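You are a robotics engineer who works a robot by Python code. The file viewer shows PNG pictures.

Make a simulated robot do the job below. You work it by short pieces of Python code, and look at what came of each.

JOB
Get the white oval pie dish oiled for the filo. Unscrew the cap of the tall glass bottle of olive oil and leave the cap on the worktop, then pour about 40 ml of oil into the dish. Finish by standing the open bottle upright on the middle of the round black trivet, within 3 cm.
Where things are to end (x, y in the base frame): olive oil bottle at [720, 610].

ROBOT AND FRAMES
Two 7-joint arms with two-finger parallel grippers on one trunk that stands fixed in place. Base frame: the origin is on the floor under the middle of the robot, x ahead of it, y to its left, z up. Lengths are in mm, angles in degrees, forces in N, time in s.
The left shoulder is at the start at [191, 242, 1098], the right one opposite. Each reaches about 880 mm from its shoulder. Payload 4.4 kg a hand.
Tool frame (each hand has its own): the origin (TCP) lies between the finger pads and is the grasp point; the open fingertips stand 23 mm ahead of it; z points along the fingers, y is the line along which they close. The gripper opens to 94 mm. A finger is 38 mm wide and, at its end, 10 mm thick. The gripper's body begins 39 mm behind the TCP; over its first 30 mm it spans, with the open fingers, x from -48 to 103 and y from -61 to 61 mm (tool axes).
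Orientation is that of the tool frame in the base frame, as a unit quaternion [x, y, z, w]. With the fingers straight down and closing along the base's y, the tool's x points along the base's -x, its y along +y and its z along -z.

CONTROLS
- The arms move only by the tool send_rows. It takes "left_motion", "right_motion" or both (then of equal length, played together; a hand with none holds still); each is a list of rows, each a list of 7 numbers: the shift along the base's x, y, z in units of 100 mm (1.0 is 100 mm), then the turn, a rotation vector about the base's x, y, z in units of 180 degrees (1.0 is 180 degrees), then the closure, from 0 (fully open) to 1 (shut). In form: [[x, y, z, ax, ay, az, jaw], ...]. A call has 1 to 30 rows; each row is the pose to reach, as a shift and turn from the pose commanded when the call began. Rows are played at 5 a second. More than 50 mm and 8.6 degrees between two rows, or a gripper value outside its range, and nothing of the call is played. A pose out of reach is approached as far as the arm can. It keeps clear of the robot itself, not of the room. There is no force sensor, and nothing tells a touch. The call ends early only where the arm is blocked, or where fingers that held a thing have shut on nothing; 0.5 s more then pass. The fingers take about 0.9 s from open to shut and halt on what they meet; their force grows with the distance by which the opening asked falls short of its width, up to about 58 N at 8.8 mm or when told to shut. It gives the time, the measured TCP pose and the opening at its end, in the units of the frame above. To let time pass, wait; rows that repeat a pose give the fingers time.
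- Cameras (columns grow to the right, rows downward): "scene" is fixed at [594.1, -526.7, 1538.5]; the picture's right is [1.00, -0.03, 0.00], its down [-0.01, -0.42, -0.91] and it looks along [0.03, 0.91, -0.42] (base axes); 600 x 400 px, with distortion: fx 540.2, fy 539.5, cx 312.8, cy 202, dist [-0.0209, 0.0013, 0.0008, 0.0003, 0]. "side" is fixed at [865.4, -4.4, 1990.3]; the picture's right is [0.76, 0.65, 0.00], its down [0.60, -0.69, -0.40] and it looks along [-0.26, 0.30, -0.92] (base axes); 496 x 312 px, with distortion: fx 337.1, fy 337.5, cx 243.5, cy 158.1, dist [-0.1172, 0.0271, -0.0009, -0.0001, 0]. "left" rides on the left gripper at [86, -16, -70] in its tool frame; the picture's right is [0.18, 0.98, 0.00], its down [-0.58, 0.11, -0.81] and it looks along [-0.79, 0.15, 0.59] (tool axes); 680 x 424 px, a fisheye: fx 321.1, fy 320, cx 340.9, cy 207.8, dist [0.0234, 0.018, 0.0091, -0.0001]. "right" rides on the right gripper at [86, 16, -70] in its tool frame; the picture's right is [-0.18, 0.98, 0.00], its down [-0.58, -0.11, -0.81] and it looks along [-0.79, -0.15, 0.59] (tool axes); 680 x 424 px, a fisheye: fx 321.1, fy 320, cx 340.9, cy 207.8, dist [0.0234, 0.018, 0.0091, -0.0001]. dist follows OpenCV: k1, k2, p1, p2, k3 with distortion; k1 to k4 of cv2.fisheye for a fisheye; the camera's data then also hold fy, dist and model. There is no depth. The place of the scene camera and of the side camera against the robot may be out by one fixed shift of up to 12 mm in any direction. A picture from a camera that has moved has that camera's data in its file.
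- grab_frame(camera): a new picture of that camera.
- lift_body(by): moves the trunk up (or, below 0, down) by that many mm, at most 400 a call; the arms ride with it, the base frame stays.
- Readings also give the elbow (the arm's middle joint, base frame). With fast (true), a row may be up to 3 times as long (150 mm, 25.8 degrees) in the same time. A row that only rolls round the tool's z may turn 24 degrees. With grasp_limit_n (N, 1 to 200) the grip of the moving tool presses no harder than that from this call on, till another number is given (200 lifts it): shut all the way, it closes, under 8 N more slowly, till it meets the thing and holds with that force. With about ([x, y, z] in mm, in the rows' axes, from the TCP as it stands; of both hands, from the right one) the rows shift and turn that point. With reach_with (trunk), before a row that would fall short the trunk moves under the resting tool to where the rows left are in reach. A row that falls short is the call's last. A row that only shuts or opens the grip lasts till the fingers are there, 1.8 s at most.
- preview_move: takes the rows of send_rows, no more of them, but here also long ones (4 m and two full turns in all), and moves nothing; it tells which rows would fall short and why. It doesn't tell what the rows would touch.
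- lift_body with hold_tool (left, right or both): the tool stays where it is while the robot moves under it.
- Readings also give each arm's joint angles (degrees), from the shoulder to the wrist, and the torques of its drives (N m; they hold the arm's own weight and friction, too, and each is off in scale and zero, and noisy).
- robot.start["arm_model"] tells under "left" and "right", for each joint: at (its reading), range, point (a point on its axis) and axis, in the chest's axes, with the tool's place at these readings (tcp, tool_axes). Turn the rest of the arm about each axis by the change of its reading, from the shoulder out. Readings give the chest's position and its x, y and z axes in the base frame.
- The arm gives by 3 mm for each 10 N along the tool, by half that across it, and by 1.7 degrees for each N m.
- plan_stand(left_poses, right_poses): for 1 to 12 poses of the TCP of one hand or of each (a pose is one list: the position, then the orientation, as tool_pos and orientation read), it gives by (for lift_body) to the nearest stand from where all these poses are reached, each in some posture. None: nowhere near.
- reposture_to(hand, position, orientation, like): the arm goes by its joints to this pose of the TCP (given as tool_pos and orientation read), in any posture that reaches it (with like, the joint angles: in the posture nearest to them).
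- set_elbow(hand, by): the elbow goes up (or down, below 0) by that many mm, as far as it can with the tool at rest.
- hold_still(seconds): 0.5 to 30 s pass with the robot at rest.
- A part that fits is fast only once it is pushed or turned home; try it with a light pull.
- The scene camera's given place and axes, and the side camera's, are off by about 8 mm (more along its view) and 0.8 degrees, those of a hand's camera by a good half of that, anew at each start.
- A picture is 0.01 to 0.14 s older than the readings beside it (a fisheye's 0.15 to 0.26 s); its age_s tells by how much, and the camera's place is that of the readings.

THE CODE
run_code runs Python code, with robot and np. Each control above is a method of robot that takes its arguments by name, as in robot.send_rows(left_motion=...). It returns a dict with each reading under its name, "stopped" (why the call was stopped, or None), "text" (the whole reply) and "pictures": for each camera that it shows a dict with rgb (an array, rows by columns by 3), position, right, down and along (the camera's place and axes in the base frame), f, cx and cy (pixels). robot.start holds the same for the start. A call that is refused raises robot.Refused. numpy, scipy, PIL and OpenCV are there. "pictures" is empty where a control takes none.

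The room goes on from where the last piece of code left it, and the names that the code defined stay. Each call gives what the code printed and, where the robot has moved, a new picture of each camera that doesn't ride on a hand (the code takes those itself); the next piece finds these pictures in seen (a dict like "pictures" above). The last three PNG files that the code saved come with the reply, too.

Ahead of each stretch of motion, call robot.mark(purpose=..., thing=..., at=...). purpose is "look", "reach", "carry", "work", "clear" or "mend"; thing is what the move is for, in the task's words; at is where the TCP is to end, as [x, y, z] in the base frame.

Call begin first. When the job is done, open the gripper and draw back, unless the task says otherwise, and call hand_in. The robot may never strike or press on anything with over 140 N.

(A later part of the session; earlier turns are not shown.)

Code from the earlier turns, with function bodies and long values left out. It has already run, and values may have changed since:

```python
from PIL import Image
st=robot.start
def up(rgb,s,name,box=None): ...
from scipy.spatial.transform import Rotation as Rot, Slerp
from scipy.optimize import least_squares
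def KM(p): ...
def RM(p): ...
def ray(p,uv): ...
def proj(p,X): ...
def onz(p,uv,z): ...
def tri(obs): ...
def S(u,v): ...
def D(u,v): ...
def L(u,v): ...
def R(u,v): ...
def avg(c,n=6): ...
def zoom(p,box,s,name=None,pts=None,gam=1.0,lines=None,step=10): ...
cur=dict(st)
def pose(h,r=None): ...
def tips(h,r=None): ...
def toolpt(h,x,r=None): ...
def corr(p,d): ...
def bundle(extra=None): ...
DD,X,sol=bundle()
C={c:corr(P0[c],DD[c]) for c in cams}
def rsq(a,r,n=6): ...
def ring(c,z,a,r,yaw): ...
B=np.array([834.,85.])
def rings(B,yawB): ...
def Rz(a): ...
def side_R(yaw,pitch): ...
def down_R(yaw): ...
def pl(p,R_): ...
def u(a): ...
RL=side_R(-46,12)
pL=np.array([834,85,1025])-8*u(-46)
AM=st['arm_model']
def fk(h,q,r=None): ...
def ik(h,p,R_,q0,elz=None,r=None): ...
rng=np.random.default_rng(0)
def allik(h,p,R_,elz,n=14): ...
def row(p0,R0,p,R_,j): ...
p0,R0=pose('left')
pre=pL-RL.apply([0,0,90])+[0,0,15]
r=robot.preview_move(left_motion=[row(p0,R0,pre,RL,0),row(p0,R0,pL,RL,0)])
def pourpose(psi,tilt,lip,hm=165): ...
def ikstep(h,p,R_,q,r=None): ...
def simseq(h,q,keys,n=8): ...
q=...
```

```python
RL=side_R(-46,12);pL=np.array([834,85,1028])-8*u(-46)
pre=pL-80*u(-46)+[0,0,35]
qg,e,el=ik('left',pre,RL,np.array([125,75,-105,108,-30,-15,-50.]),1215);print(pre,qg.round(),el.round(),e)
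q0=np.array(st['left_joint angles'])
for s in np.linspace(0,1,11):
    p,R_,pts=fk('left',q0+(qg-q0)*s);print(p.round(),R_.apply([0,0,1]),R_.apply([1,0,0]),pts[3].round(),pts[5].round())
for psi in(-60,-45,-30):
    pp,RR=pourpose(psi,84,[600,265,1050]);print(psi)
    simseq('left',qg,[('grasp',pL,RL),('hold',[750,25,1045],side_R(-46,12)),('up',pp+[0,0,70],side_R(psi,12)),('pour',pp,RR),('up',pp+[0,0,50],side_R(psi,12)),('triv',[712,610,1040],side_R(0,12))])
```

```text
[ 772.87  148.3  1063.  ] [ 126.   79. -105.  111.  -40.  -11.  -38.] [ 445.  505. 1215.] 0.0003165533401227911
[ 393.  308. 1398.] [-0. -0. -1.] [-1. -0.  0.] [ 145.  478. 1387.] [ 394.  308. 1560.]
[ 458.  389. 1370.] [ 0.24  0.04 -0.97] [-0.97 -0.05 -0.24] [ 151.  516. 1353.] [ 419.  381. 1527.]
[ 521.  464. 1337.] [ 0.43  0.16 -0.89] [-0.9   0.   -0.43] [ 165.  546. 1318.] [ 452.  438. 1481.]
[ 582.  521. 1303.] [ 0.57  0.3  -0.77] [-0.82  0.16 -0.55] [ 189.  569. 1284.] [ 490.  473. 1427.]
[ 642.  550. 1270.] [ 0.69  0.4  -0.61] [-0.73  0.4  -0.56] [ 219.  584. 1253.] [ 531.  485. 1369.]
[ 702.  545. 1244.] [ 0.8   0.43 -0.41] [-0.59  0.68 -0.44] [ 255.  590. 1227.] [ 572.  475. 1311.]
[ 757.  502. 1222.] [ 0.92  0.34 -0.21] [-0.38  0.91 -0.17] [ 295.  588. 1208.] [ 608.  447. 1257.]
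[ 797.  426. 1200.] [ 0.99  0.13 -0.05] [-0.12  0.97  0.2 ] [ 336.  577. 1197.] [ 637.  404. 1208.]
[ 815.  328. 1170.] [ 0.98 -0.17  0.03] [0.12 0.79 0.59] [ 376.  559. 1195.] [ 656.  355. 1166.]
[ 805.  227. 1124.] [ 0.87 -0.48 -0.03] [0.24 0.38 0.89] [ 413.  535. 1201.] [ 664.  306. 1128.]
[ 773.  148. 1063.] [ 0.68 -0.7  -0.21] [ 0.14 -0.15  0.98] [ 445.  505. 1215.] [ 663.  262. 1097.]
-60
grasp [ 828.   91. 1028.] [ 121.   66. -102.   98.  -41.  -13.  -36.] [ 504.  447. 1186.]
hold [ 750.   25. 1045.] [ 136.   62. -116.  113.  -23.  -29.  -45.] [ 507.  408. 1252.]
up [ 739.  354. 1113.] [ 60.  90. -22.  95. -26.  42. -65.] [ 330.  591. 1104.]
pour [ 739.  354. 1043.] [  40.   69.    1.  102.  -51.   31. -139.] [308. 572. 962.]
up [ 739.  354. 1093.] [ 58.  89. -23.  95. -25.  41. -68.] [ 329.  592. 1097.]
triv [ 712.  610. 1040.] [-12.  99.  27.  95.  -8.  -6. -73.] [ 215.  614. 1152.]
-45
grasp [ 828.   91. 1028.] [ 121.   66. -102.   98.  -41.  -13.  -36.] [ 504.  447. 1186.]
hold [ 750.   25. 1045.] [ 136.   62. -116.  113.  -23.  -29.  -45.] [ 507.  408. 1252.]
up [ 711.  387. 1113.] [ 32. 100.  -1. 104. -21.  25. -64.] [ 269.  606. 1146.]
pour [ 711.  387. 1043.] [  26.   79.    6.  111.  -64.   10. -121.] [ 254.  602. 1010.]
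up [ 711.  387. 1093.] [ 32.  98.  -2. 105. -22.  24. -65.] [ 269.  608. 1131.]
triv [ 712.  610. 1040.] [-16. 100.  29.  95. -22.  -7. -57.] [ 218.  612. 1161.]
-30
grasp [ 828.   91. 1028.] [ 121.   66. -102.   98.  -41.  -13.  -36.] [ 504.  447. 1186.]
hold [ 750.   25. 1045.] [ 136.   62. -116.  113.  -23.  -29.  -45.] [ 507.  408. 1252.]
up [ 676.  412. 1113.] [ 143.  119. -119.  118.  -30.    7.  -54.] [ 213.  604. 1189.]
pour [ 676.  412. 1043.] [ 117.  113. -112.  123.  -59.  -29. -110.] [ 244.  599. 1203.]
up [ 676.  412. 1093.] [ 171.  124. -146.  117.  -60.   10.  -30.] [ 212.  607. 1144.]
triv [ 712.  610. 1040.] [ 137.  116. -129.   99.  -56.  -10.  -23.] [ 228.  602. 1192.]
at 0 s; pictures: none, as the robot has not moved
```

```python
pre=pL-100*u(-46)+[0,0,62]
qg,e,el=ik('left',pre,RL,np.array([125,75,-105,108,-30,-15,-50.]),1230);print(pre,qg.round(),el.round(),e)
CMD={'left':[*pose('left'),0.],'right':[*pose('right'),0.]}
def upd(r,show=True):
    for k,v in r.items():
        if k!='pictures': cur[k]=v
    if show: print(r['text'])
    return r
robot.mark(purpose='reach',thing='olive oil bottle',at=[float(v) for v in pL])
r=upd(robot.reposture_to(hand='left',position=[float(v) for v in pre],orientation=[float(v) for v in RL.as_quat()],like=[float(v) for v in qg]))
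CMD['left']=[pre.copy(),RL,0.]
RAW={}
def shot(c,n=3):
    RAW[c]=avg(c,n);return corr(RAW[c],DD[c])
l1=shot('left');raw_l1=RAW['left']
def rings(B,yawB,dz=0): return [ring(B,z+dz,a,r,yawB) for z,a,r in[(1192,15.5,15.5),(1170,15.5,15.5),(1130,12.5,12.5),(1095,29.5,10),(1060,25,7),(909,29.5,10)]]
zoom(l1,(0,0,680,424),2.2,'a.png',gam=.7,step=50,lines=[proj(l1,r) for r in rings(B,44)])
```

```text
[ 758.98  162.69 1090.  ] [ 130.   83. -107.  113.  -36.   -9.  -40.] [ 423.  518. 1230.] 0.000302324924129309
t: 5.9
left_tool_pos: [758.0, 162.5, 1090.9]
left_orientation: [0.714, -0.305, 0.58, 0.246]
left_opening: 94.2
left_joint angles: [128.3, 83.5, -105.0, 113.3, -34.8, -8.8, -42.1]
left_joint torques: [19.31, 3.61, 10.7, -2.05, -0.08, -0.72, 0.02]
left_elbow: [421.6, 521.1, 1226.6]
right_tool_pos: [458.1, -36.0, 1425.0]
right_orientation: [0.0, 1.0, 0.0, 0.002]
right_opening: 94.0
right_joint angles: [166.8, 54.8, -73.1, 88.6, -38.0, 115.1, -94.0]
right_joint torques: [15.99, 2.36, 6.26, -5.72, -0.03, 0.02, -0.22]
right_elbow: [420.9, -334.7, 1414.6]
trunk travel left (down, up): [-116.0, 272.0]
chest position: [152.2, 0.2, 1108.3]
chest axes: [[0.8818, 0.0, -0.4716], [0.0, 1.0, 0.0], [0.4716, 0.0, 0.8818]]
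at 6 s; pictures: scene, side, a.png
```

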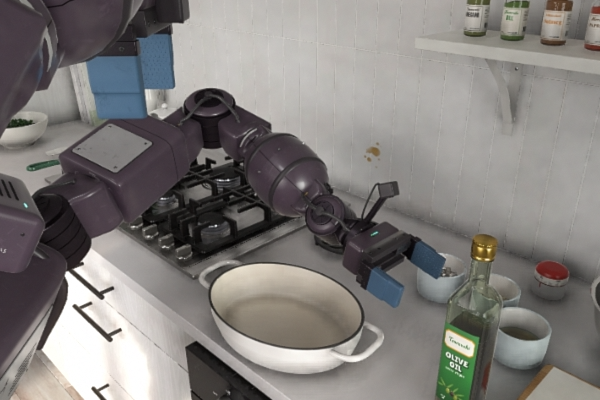

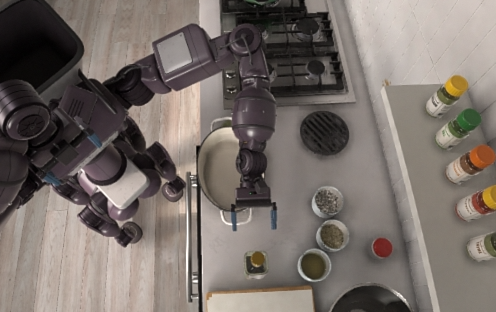

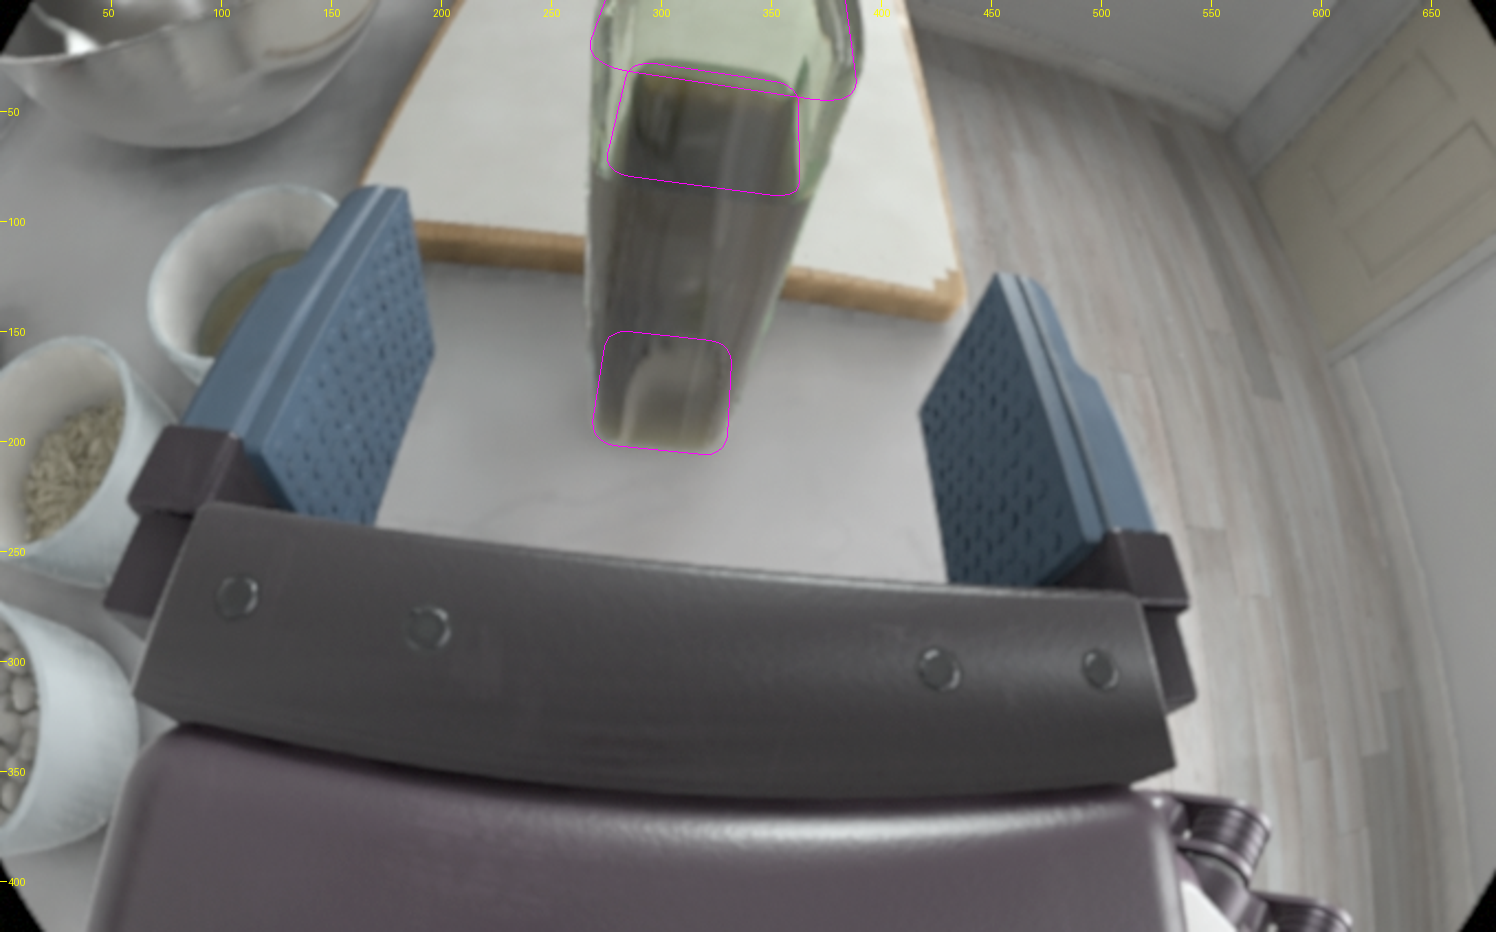

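```python
s1=shot('scene',6);d1=shot('side',6);raw_s1=RAW['scene'];raw_d1=RAW['side'];cur1=dict(cur)
box=(240,0,420,220)
a=zoom(l1,box,4.5,None,gam=.6,lines=[proj(l1,r) for r in rings(B,44)]);b=zoom(l1,box,4.5,None,gam=.6)
Image.fromarray(np.hstack([a,b])).save('a.png')
zoom(s1,(330,170,520,330),7,'b.png',gam=.7,pts=proj(s1,tips('left')))
zoom(d1,(215,170,300,295),10,'c.png',gam=.7,pts=proj(d1,tips('left')))
```

```text
at 6 s; pictures: a.png, b.png, c.png
```

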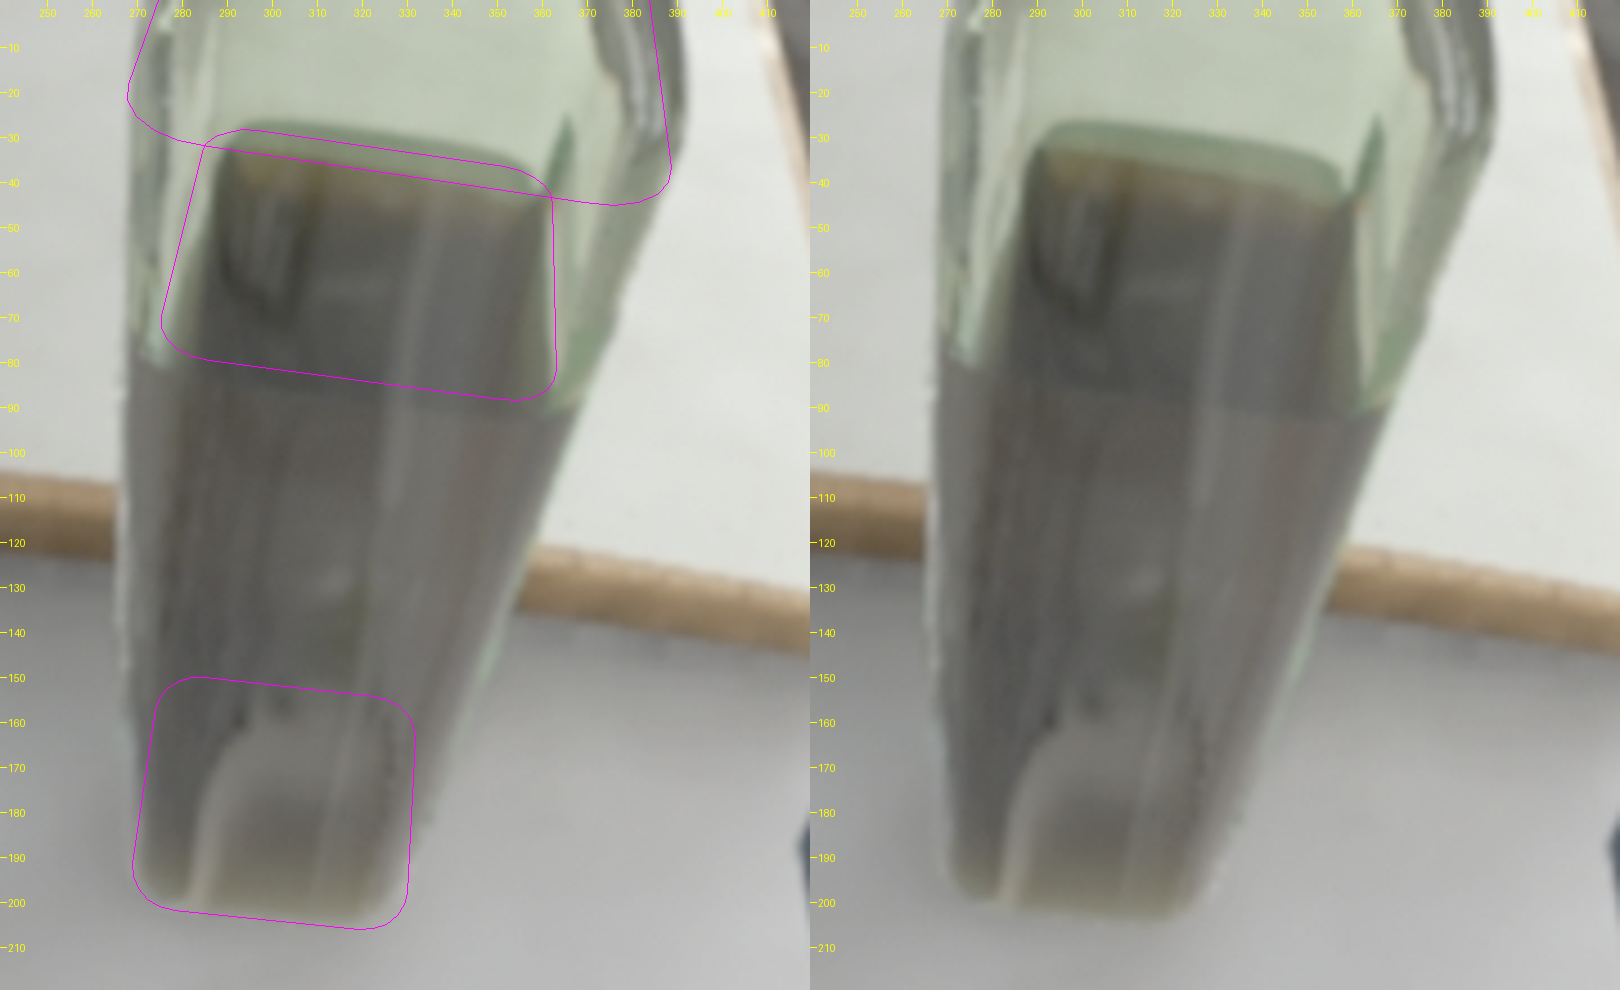

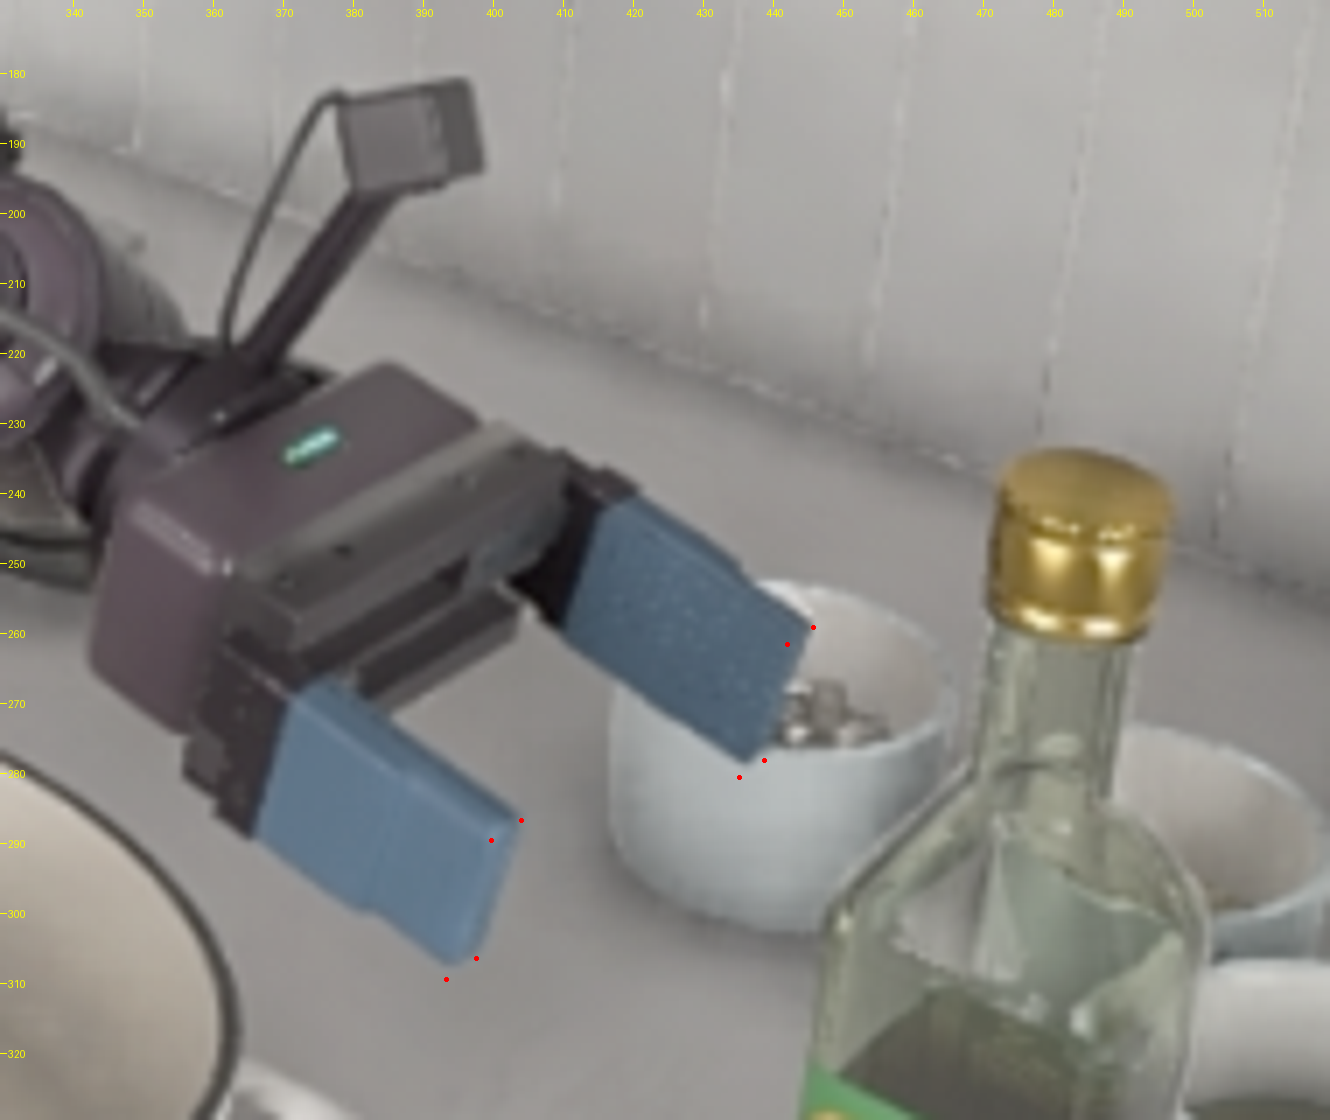

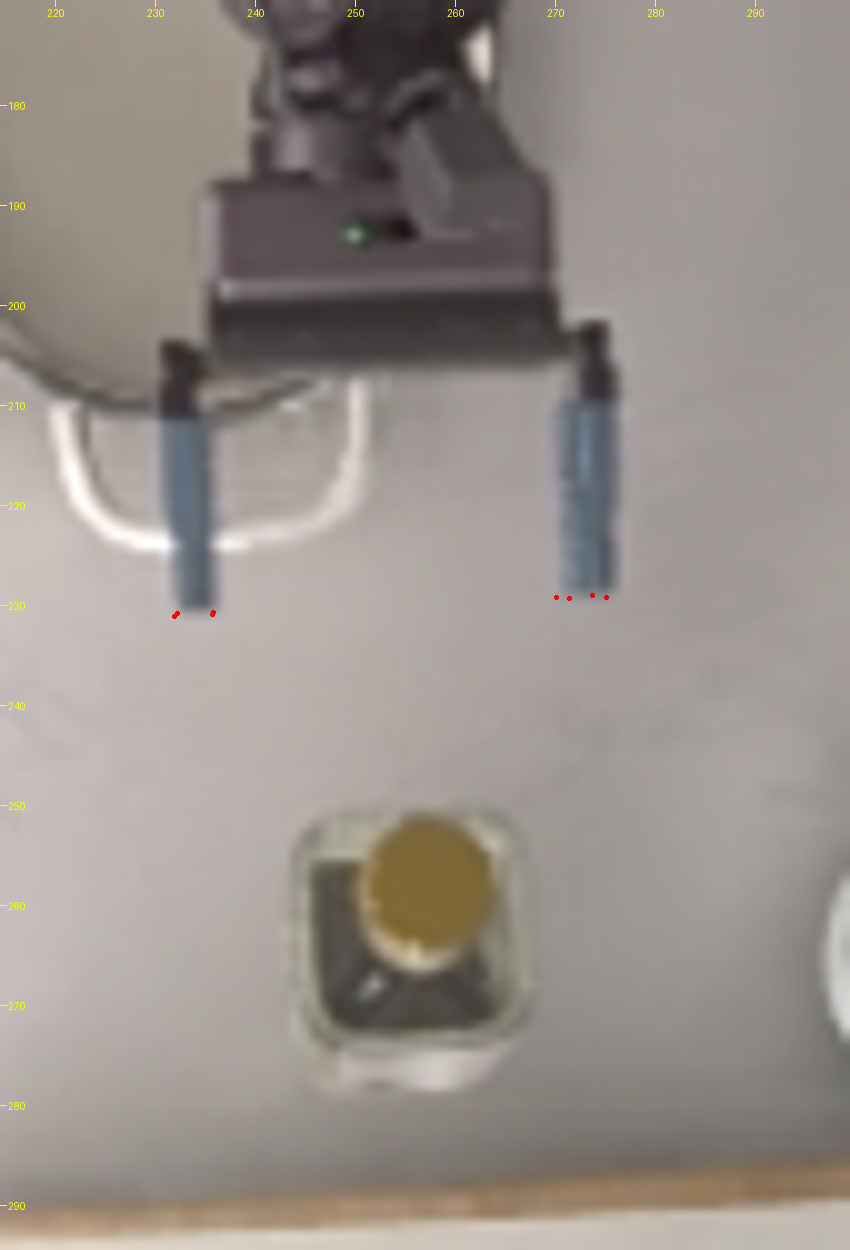

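```python
def ease(n): s=np.linspace(0,1,n+1)[1:];return s*s*(3-2*s)
def bez(Ps,s):
    Ps=[np.array(p,float) for p in Ps]
    while len(Ps)>1: Ps=[a+(b-a)*s for a,b in zip(Ps,Ps[1:])]
    return Ps[0]
def path(h,p1,R1=None,n=10,via=(),j=None,start=None):
    p0,R0,j0=start or CMD[h];R1=R0 if R1 is None else R1;j=j0 if j is None else j
    rv=(R1*R0.inv()).as_rotvec()
    return [(bez([p0,*via,p1],s),Rot.from_rotvec(rv*s)*R0,j0+(j-j0)*s) for s in ease(n)]
def mkrows(h,ps):
    p0,R0,_=CMD[h];rows=[];prev=np.zeros(3)
    for p,R_,j in ps:
        rv=(R_*R0.inv()).as_rotvec();a=np.linalg.norm(rv)
        if a>1e-6:
            alt=rv*(1-2*np.pi/a)
            if np.linalg.norm(alt-prev)<np.linalg.norm(rv-prev): rv=alt
        prev=rv;rows.append([float(v) for v in [*((np.array(p)-p0)/100),*(rv/np.pi),min(1,max(0,j))]])
    return rows
def prev_(left=None,right=None):
    kw={h+'_motion':mkrows(h,ps) for h,ps in(('left',left),('right',right)) if ps}
    t=robot.preview_move(**kw)['text'];print(t);return t
def go(left=None,right=None,show=True,**k):
    kw={h+'_motion':mkrows(h,ps) for h,ps in(('left',left),('right',right)) if ps}
    r=upd(robot.send_rows(**kw,**k),show)
    for h,ps in(('left',left),('right',right)):
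        if ps: CMD[h]=[np.array(ps[-1][0],float),ps[-1][1],ps[-1][2]]
    if r['stopped']: print('STOPPED',r['stopped'])
    return r
B=np.array([833.5,84.5]);pL=np.array([*B,1028])-8*u(-46)
ps=path('left',pL,RL,9,via=[pL-55*u(-46)+[0,0,8]])
t=prev_(left=ps)
if 'short' not in t or 'no row' in t:
    r=go(left=ps+[(pL,RL,1.)])
    l2=shot('left',6);raw_l2=RAW['left'];s2=shot('scene',6);d2=shot('side',6);cur2=dict(cur)
    zoom(l2,(0,0,680,424),2.2,'a.png',gam=.6,step=50)
    zoom(s2,(380,200,540,400),6,'b.png',gam=.7,lines=[proj(s2,r) for r in rings(B,44)])
```

```text
every row is in reach
t: 9.4
left_tool_pos: [829.3, 90.5, 1028.6]
left_orientation: [0.716, -0.303, 0.579, 0.247]
left_opening: 61.5
left_joint angles: [118.9, 66.6, -99.4, 98.0, -37.5, -11.7, -41.0]
left_joint torques: [23.25, 6.79, 10.89, -1.17, -0.33, -0.6, -0.01]
left_elbow: [502.9, 450.5, 1179.2]
right_tool_pos: [458.9, -36.0, 1424.4]
right_orientation: [0.0, 1.0, 0.0, 0.001]
right_opening: 94.0
right_joint angles: [166.8, 54.8, -73.1, 88.7, -38.0, 115.1, -94.0]
right_joint torques: [17.01, 2.55, 6.39, -6.16, 0.03, 0.17, -0.13]
right_elbow: [415.6, -336.1, 1414.5]
left joints allow a turn about the tool's z of: [180.0, -360.0]
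trunk travel left (down, up): [-116.0, 272.0]
chest position: [152.5, 0.3, 1108.2]
chest axes: [[0.8816, 0.0, -0.472], [0.0, 1.0, -0.0001], [0.472, 0.0, 0.8816]]
at 9 s; pictures: scene, side, a.png, b.png
```

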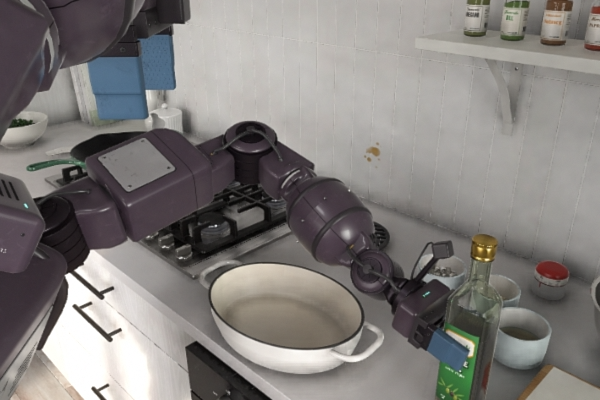

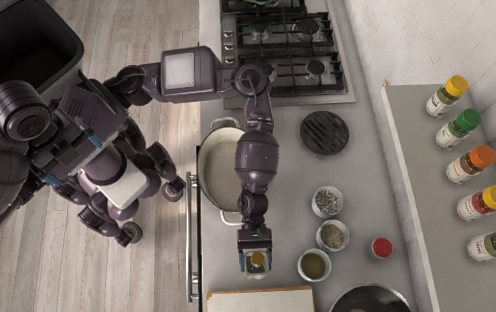

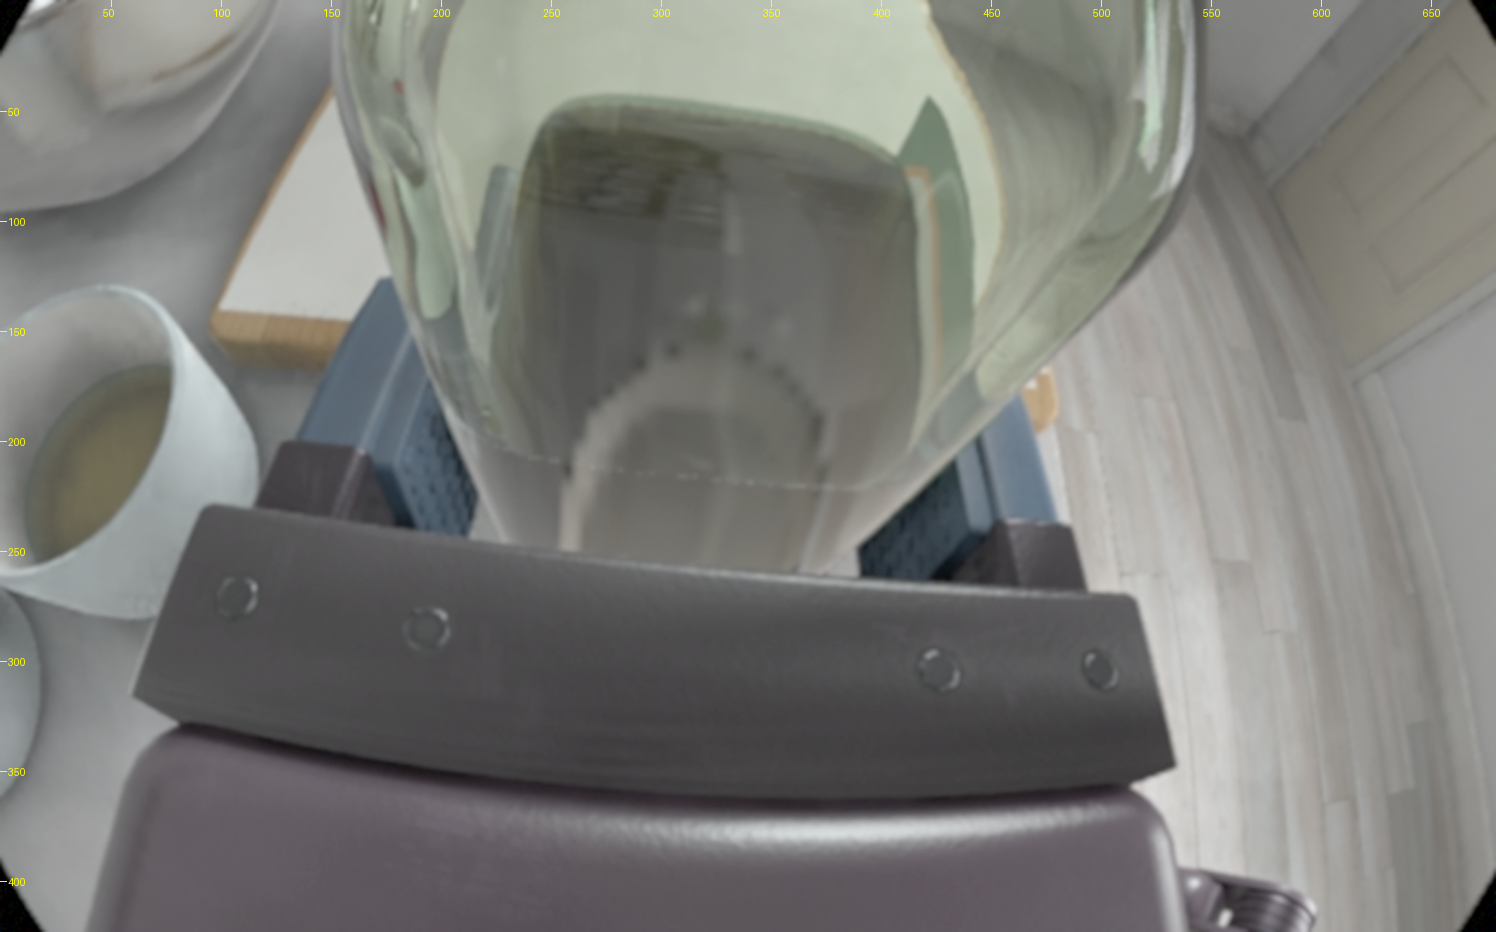

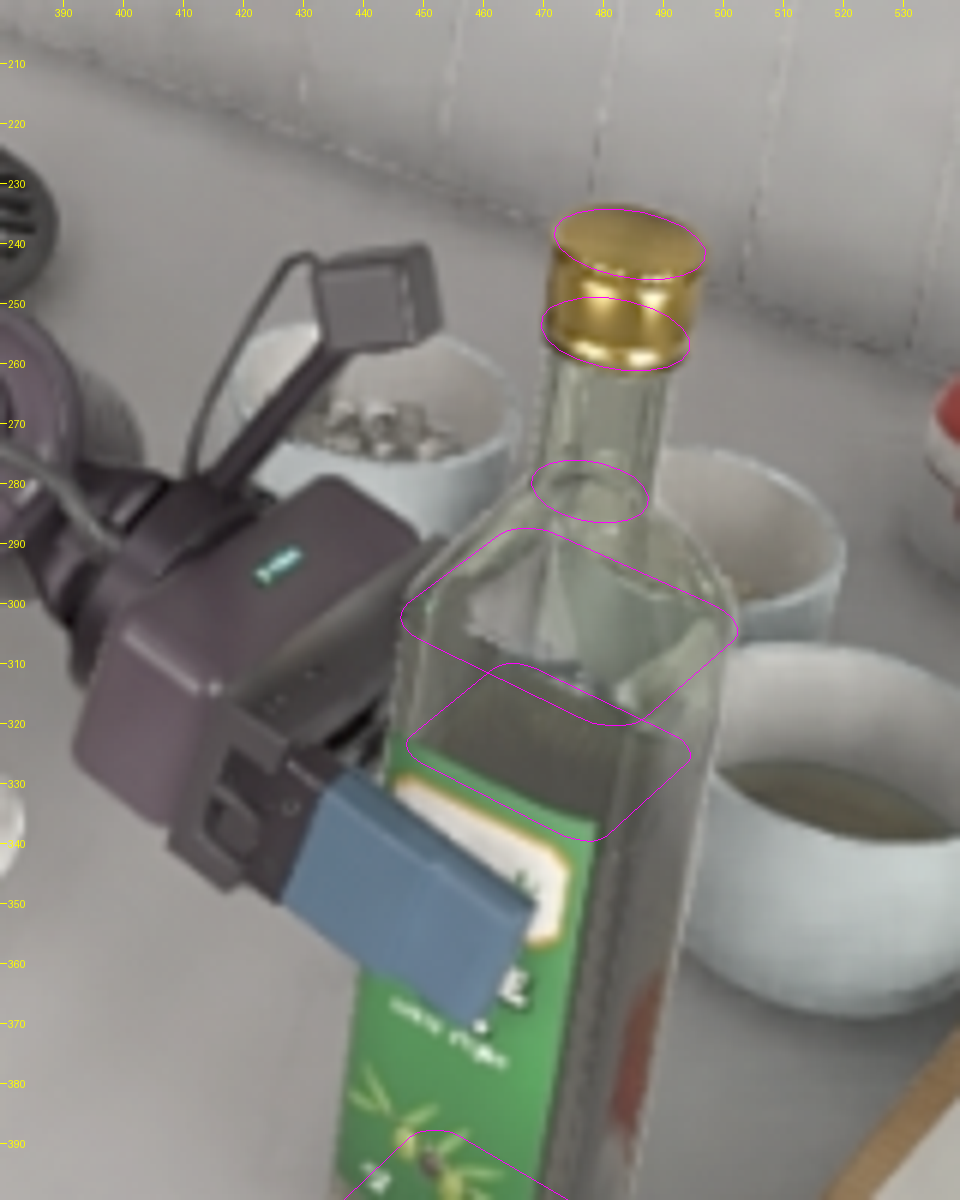

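```python
pg,Rg=pose('left');BOT=Rg.inv().apply(np.array([*B,1192])-pg);RB=Rg.inv()*Rz(-46)   # cap top in tool frame; bottle axes in tool frame
print(BOT)
H=np.array([752.,18.]);pH=np.array([*H,1043])-8*u(-46)
pl_=path('left',pH,RL,10,via=[pL+[0,0,22]])
pl_=pl_+[pl_[-1]]*10
for yw in(-270,-285,-295):
    p0,R0,_=CMD['right'];hov=np.array([*H,1248])
    pr_=[(bez([p0,[H[0]-30,H[1]-10,1330],hov],s),Rz(yw*s)*R0,.35*s) for s in ease(20)]
    prev_(left=pl_,right=pr_)
q=np.array(cur['right_joint angles'])
for p,R_,j in pr_:
    q=ikstep('right',p,R_,q);print(p.round(),q.round(),fk('right',q)[2][3].round())
```

```text
[161.33   1.61 -26.92]
every row is in reach
every row is in reach
every row is in reach
[ 462.  -35. 1423.] [167.  55. -74.  88. -38. 115. -93.] [ 417. -335. 1417.]
[ 473.  -34. 1419.] [167.  55. -76.  88. -39. 114. -89.] [ 417. -334. 1417.]
[ 490.  -31. 1413.] [167.  54. -79.  86. -40. 113. -82.] [ 418. -331. 1418.]
[ 511.  -27. 1405.] [168.  54. -83.  85. -41. 111. -73.] [ 418. -327. 1419.]
[ 535.  -23. 1395.] [168.  52. -87.  83. -41. 109. -61.] [ 419. -320. 1420.]
[ 561.  -19. 1384.] [169.  51. -92.  80. -42. 107. -48.] [ 421. -310. 1422.]
[ 588.  -14. 1372.] [169.  49. -98.  77. -41. 105. -33.] [ 423. -298. 1423.]
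[ 615.   -9. 1360.] [ 170.   47. -103.   73.  -40.  103.  -17.] [ 426. -283. 1423.]
[ 640.   -5. 1346.] [ 170.   44. -108.   70.  -39.  100.    0.] [ 430. -267. 1423.]
[ 664.   -0. 1333.] [ 170.   41. -114.   66.  -37.   98.   18.] [ 434. -249. 1421.]
[ 684.    3. 1320.] [ 169.   38. -119.   63.  -34.   96.   36.] [ 438. -232. 1419.]
[ 702.    7. 1307.] [ 169.   36. -124.   60.  -31.   95.   54.] [ 442. -216. 1415.]
[ 717.   10. 1295.] [ 169.   33. -128.   58.  -28.   93.   72.] [ 445. -201. 1411.]
[ 728.   12. 1284.] [ 168.   31. -132.   56.  -24.   92.   89.] [ 448. -188. 1406.]
[ 737.   14. 1274.] [ 168.   29. -136.   55.  -21.   91.  104.] [ 449. -178. 1403.]
[ 743.   16. 1265.] [ 168.   27. -139.   54.  -19.   89.  118.] [ 450. -169. 1400.]
[ 747.   17. 1258.] [ 168.   26. -142.   54.  -16.   89.  130.] [ 451. -162. 1398.]
[ 750.   17. 1253.] [ 168.   25. -144.   54.  -14.   88.  138.] [ 450. -157. 1397.]
[ 752.   18. 1249.] [ 168.   25. -145.   54.  -13.   87.  144.] [ 450. -154. 1396.]
[ 752.   18. 1248.] [ 168.   24. -145.   54.  -13.   87.  146.] [ 450. -153. 1396.]
at 9 s; pictures: scene, side
```

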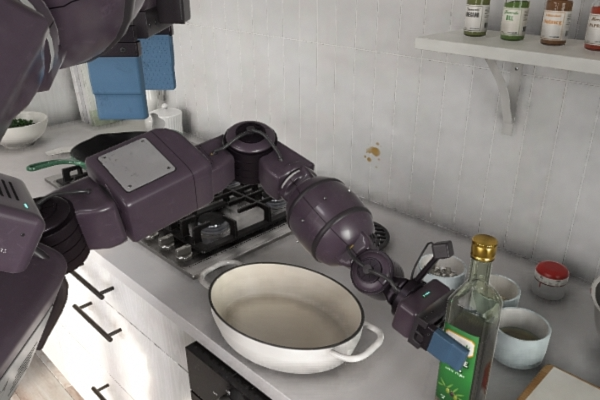

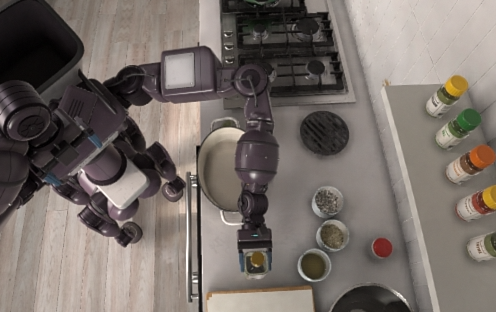

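```python
robot.mark(purpose='reach',thing='cap of the olive oil bottle',at=[float(H[0]),float(H[1]),1211.])
r=go(left=pl_,right=pr_,fast=True)
r3=shot('right',4);l3=shot('left',6);s3=shot('scene',6);d3=shot('side',4);cur3=dict(cur)
def botpose(r=None):
    p,R_=pose('left',r);return p+R_.apply(BOT),R_*RB
def brings(spec=[(0,15.5,15.5),(-22,15.5,15.5),(-62,12.5,12.5),(-97,30,12),(-132,26,9),(-283,30,12)],r=None):
    p,R_=botpose(r);return [p+R_.apply(ring([0,0],z,a,rr,0)) for z,a,rr in spec]
print(botpose()[0])
zoom(r3,(0,0,680,424),2.2,'a.png',gam=.7,step=50,lines=[proj(r3,q) for q in brings()[:2]],pts=proj(r3,tips('right')))
zoom(s3,(360,170,520,400),5.5,'b.png',gam=.7,lines=[proj(s3,q) for q in brings()[:2]],pts=proj(s3,tips('right')))
zoom(l3,(0,0,680,424),2.2,'c.png',gam=.6,step=50)
```

```text
t: 13.9
left_tool_pos: [744.7, 23.7, 1042.6]
left_orientation: [0.716, -0.304, 0.579, 0.247]
left_opening: 61.5
left_joint angles: [134.6, 62.5, -114.7, 113.7, -21.5, -29.4, -47.5]
left_joint torques: [26.33, 5.51, 12.94, -4.12, -0.83, -1.47, 0.1]
left_elbow: [508.3, 414.8, 1247.1]
right_tool_pos: [750.9, 17.6, 1247.3]
right_orientation: [-0.536, 0.844, 0.001, -0.001]
right_opening: 62.9
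right_joint angles: [160.2, 32.6, -119.6, 54.6, -36.3, 92.2, 157.4]
right_joint torques: [26.7, 8.18, 5.02, -6.7, -0.11, 0.04, -0.24]
right_elbow: [483.3, -200.7, 1372.2]
left joints allow a turn about the tool's z of: [160.0, -360.0]
right joints allow a turn about the tool's z of: [20.0, -340.0]
trunk travel left (down, up): [-116.0, 272.0]
chest position: [153.1, 0.2, 1107.7]
chest axes: [[0.8806, 0.0, -0.4739], [0.0, 1.0, 0.0], [0.4739, 0.0, 0.8806]]
[ 748.81   17.51 1205.99]
at 14 s; pictures: scene, side, a.png, b.png, c.png
```

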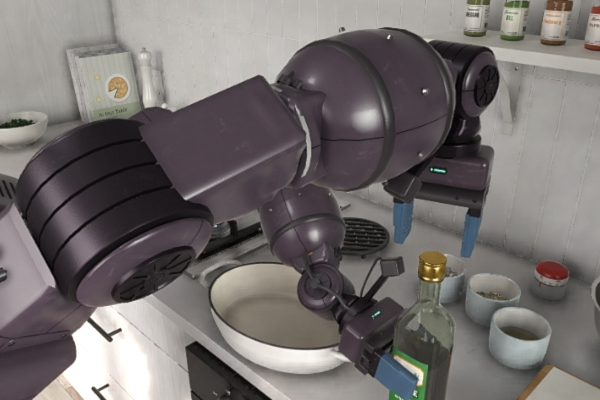

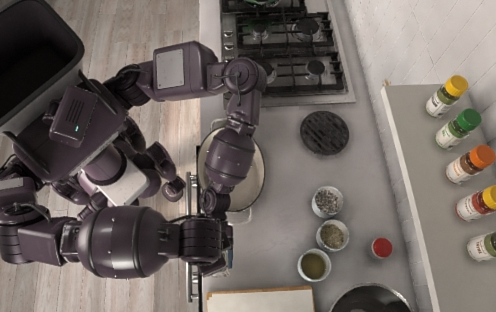

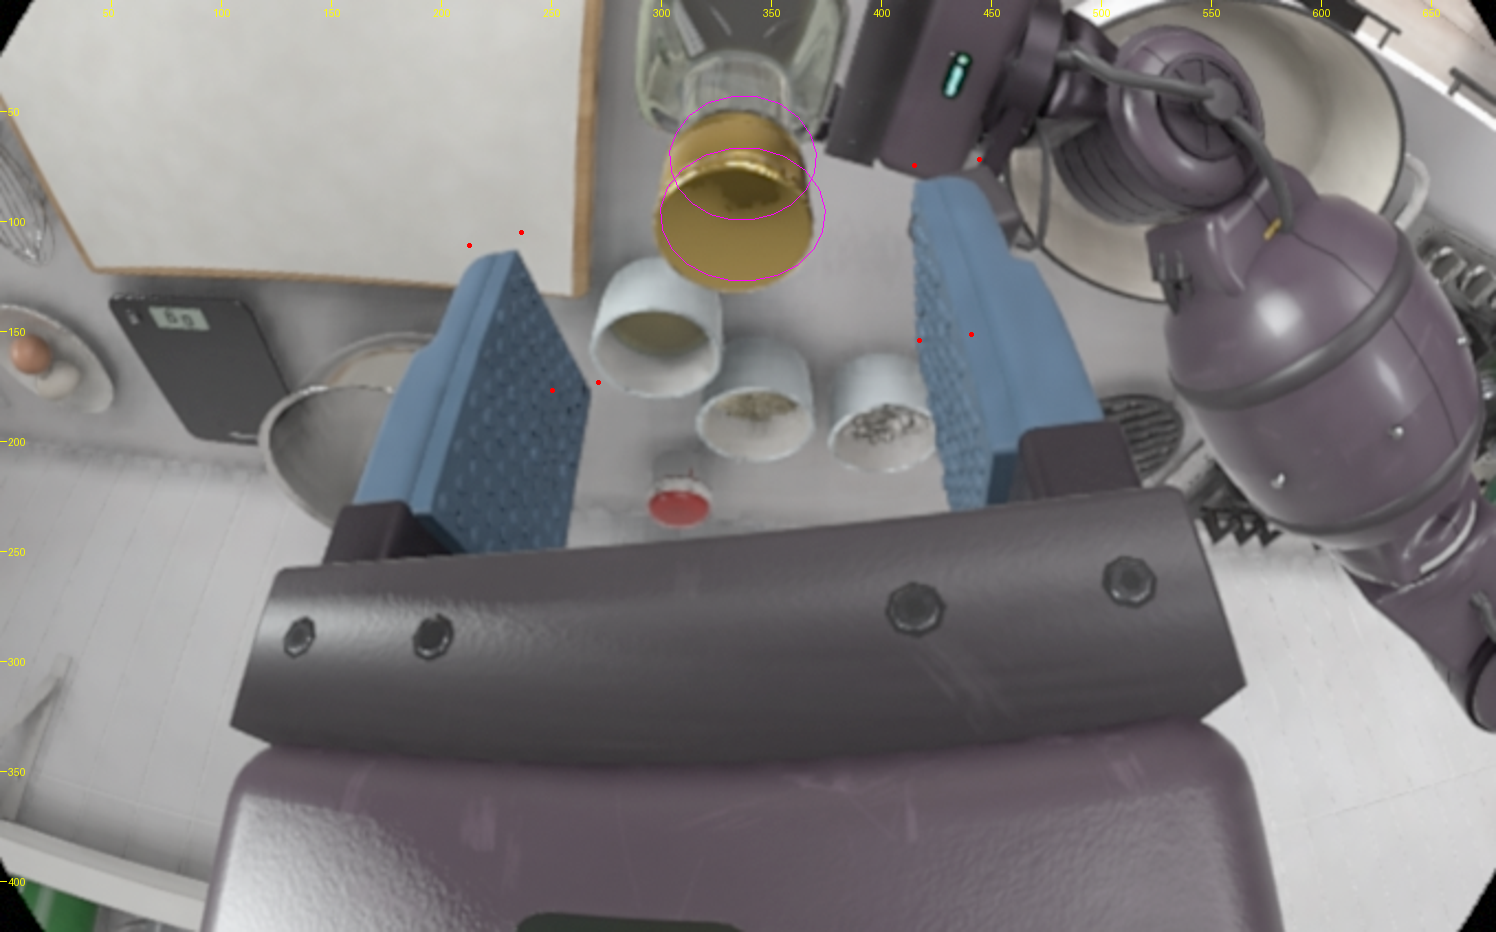

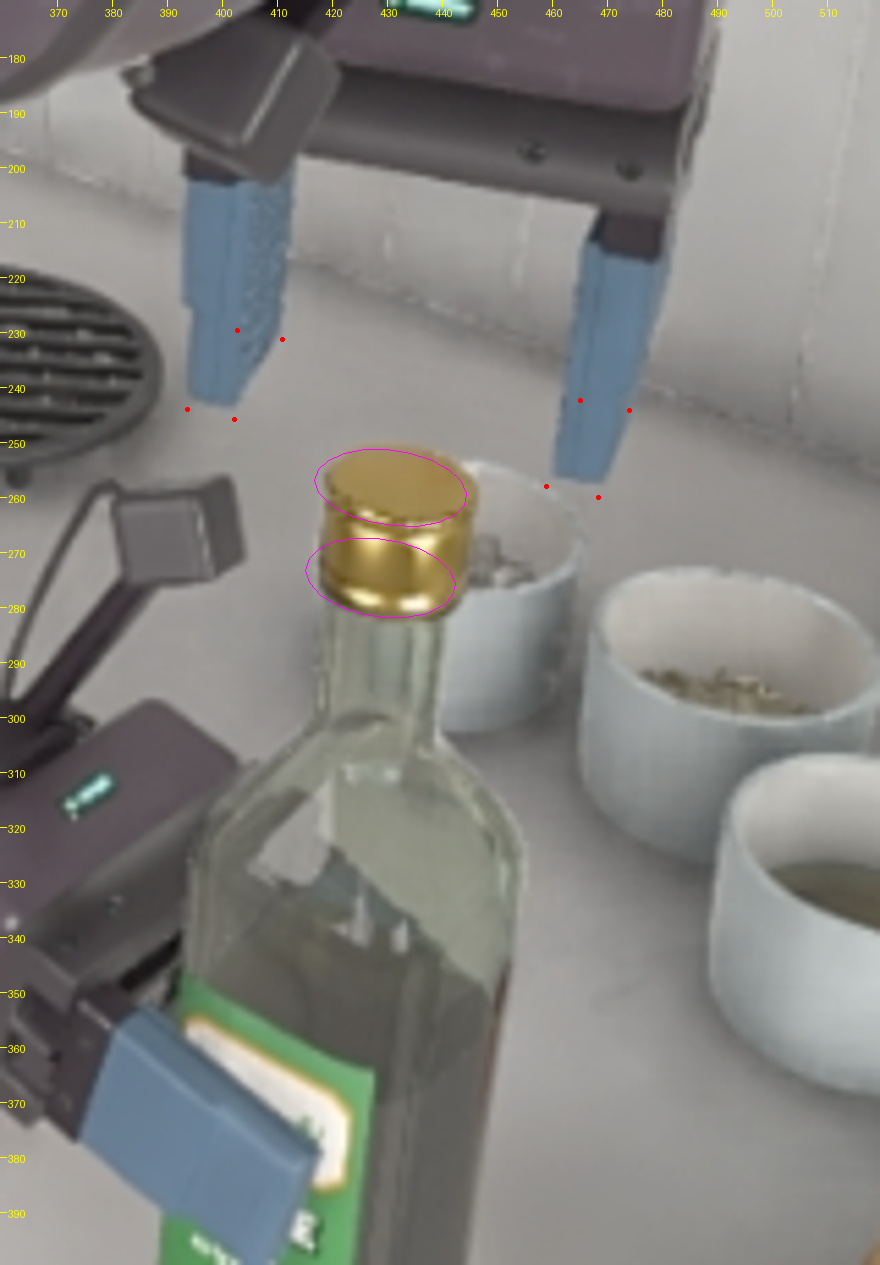

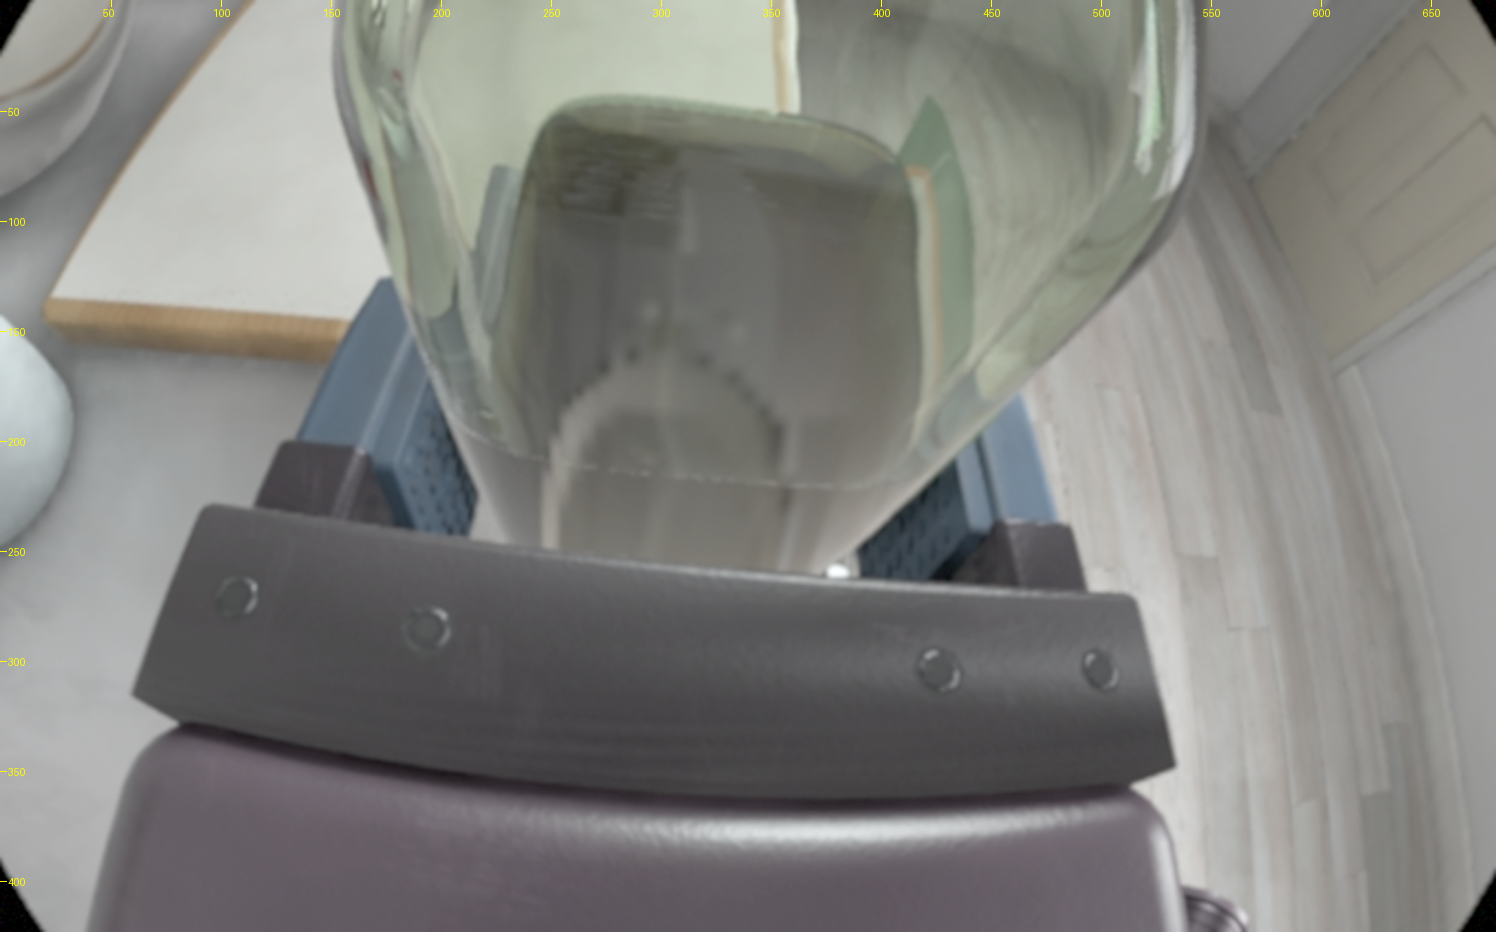

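```python
MOUNT={}
for h in('left','right'):
    p,R_=pose(h,st);MOUNT[h]=(R_.inv().apply(C[h]['position']-p),R_.inv().as_matrix()@RM(C[h]))
def mounted(pic,h,p=None,R_=None):
    if p is None: p,R_=pose(h)
    q=dict(pic);q['position']=p+R_.apply(MOUNT[h][0]);q['right'],q['down'],q['along']=(R_.as_matrix()@MOUNT[h][1]).T;return q
def shot(c,n=3):
    RAW[c]=avg(c,n);return mounted(RAW[c],c) if c in MOUNT else corr(RAW[c],DD[c])
r3=mounted(r3,'right')
print(tri([(r3,(333,102.5)),(s3,(432.3,257.5))]))
print(proj(r3,tips('right')))
zoom(r3,(200,0,460,200),5,'a.png',gam=.7,step=20,lines=[proj(r3,q) for q in brings()[:3]],pts=proj(r3,tips('right')))
```

```text
(array([ 749.52,   15.64, 1207.55]), array([0.83, 0.83]))
[[270.03 178.2 ]
 [249.44 181.33]
 [234.86 110.38]
 [211.09 116.13]
 [415.72 158.94]
 [439.37 156.3 ]
 [413.24  80.01]
 [442.67  77.11]]
at 14 s; pictures: a.png
```

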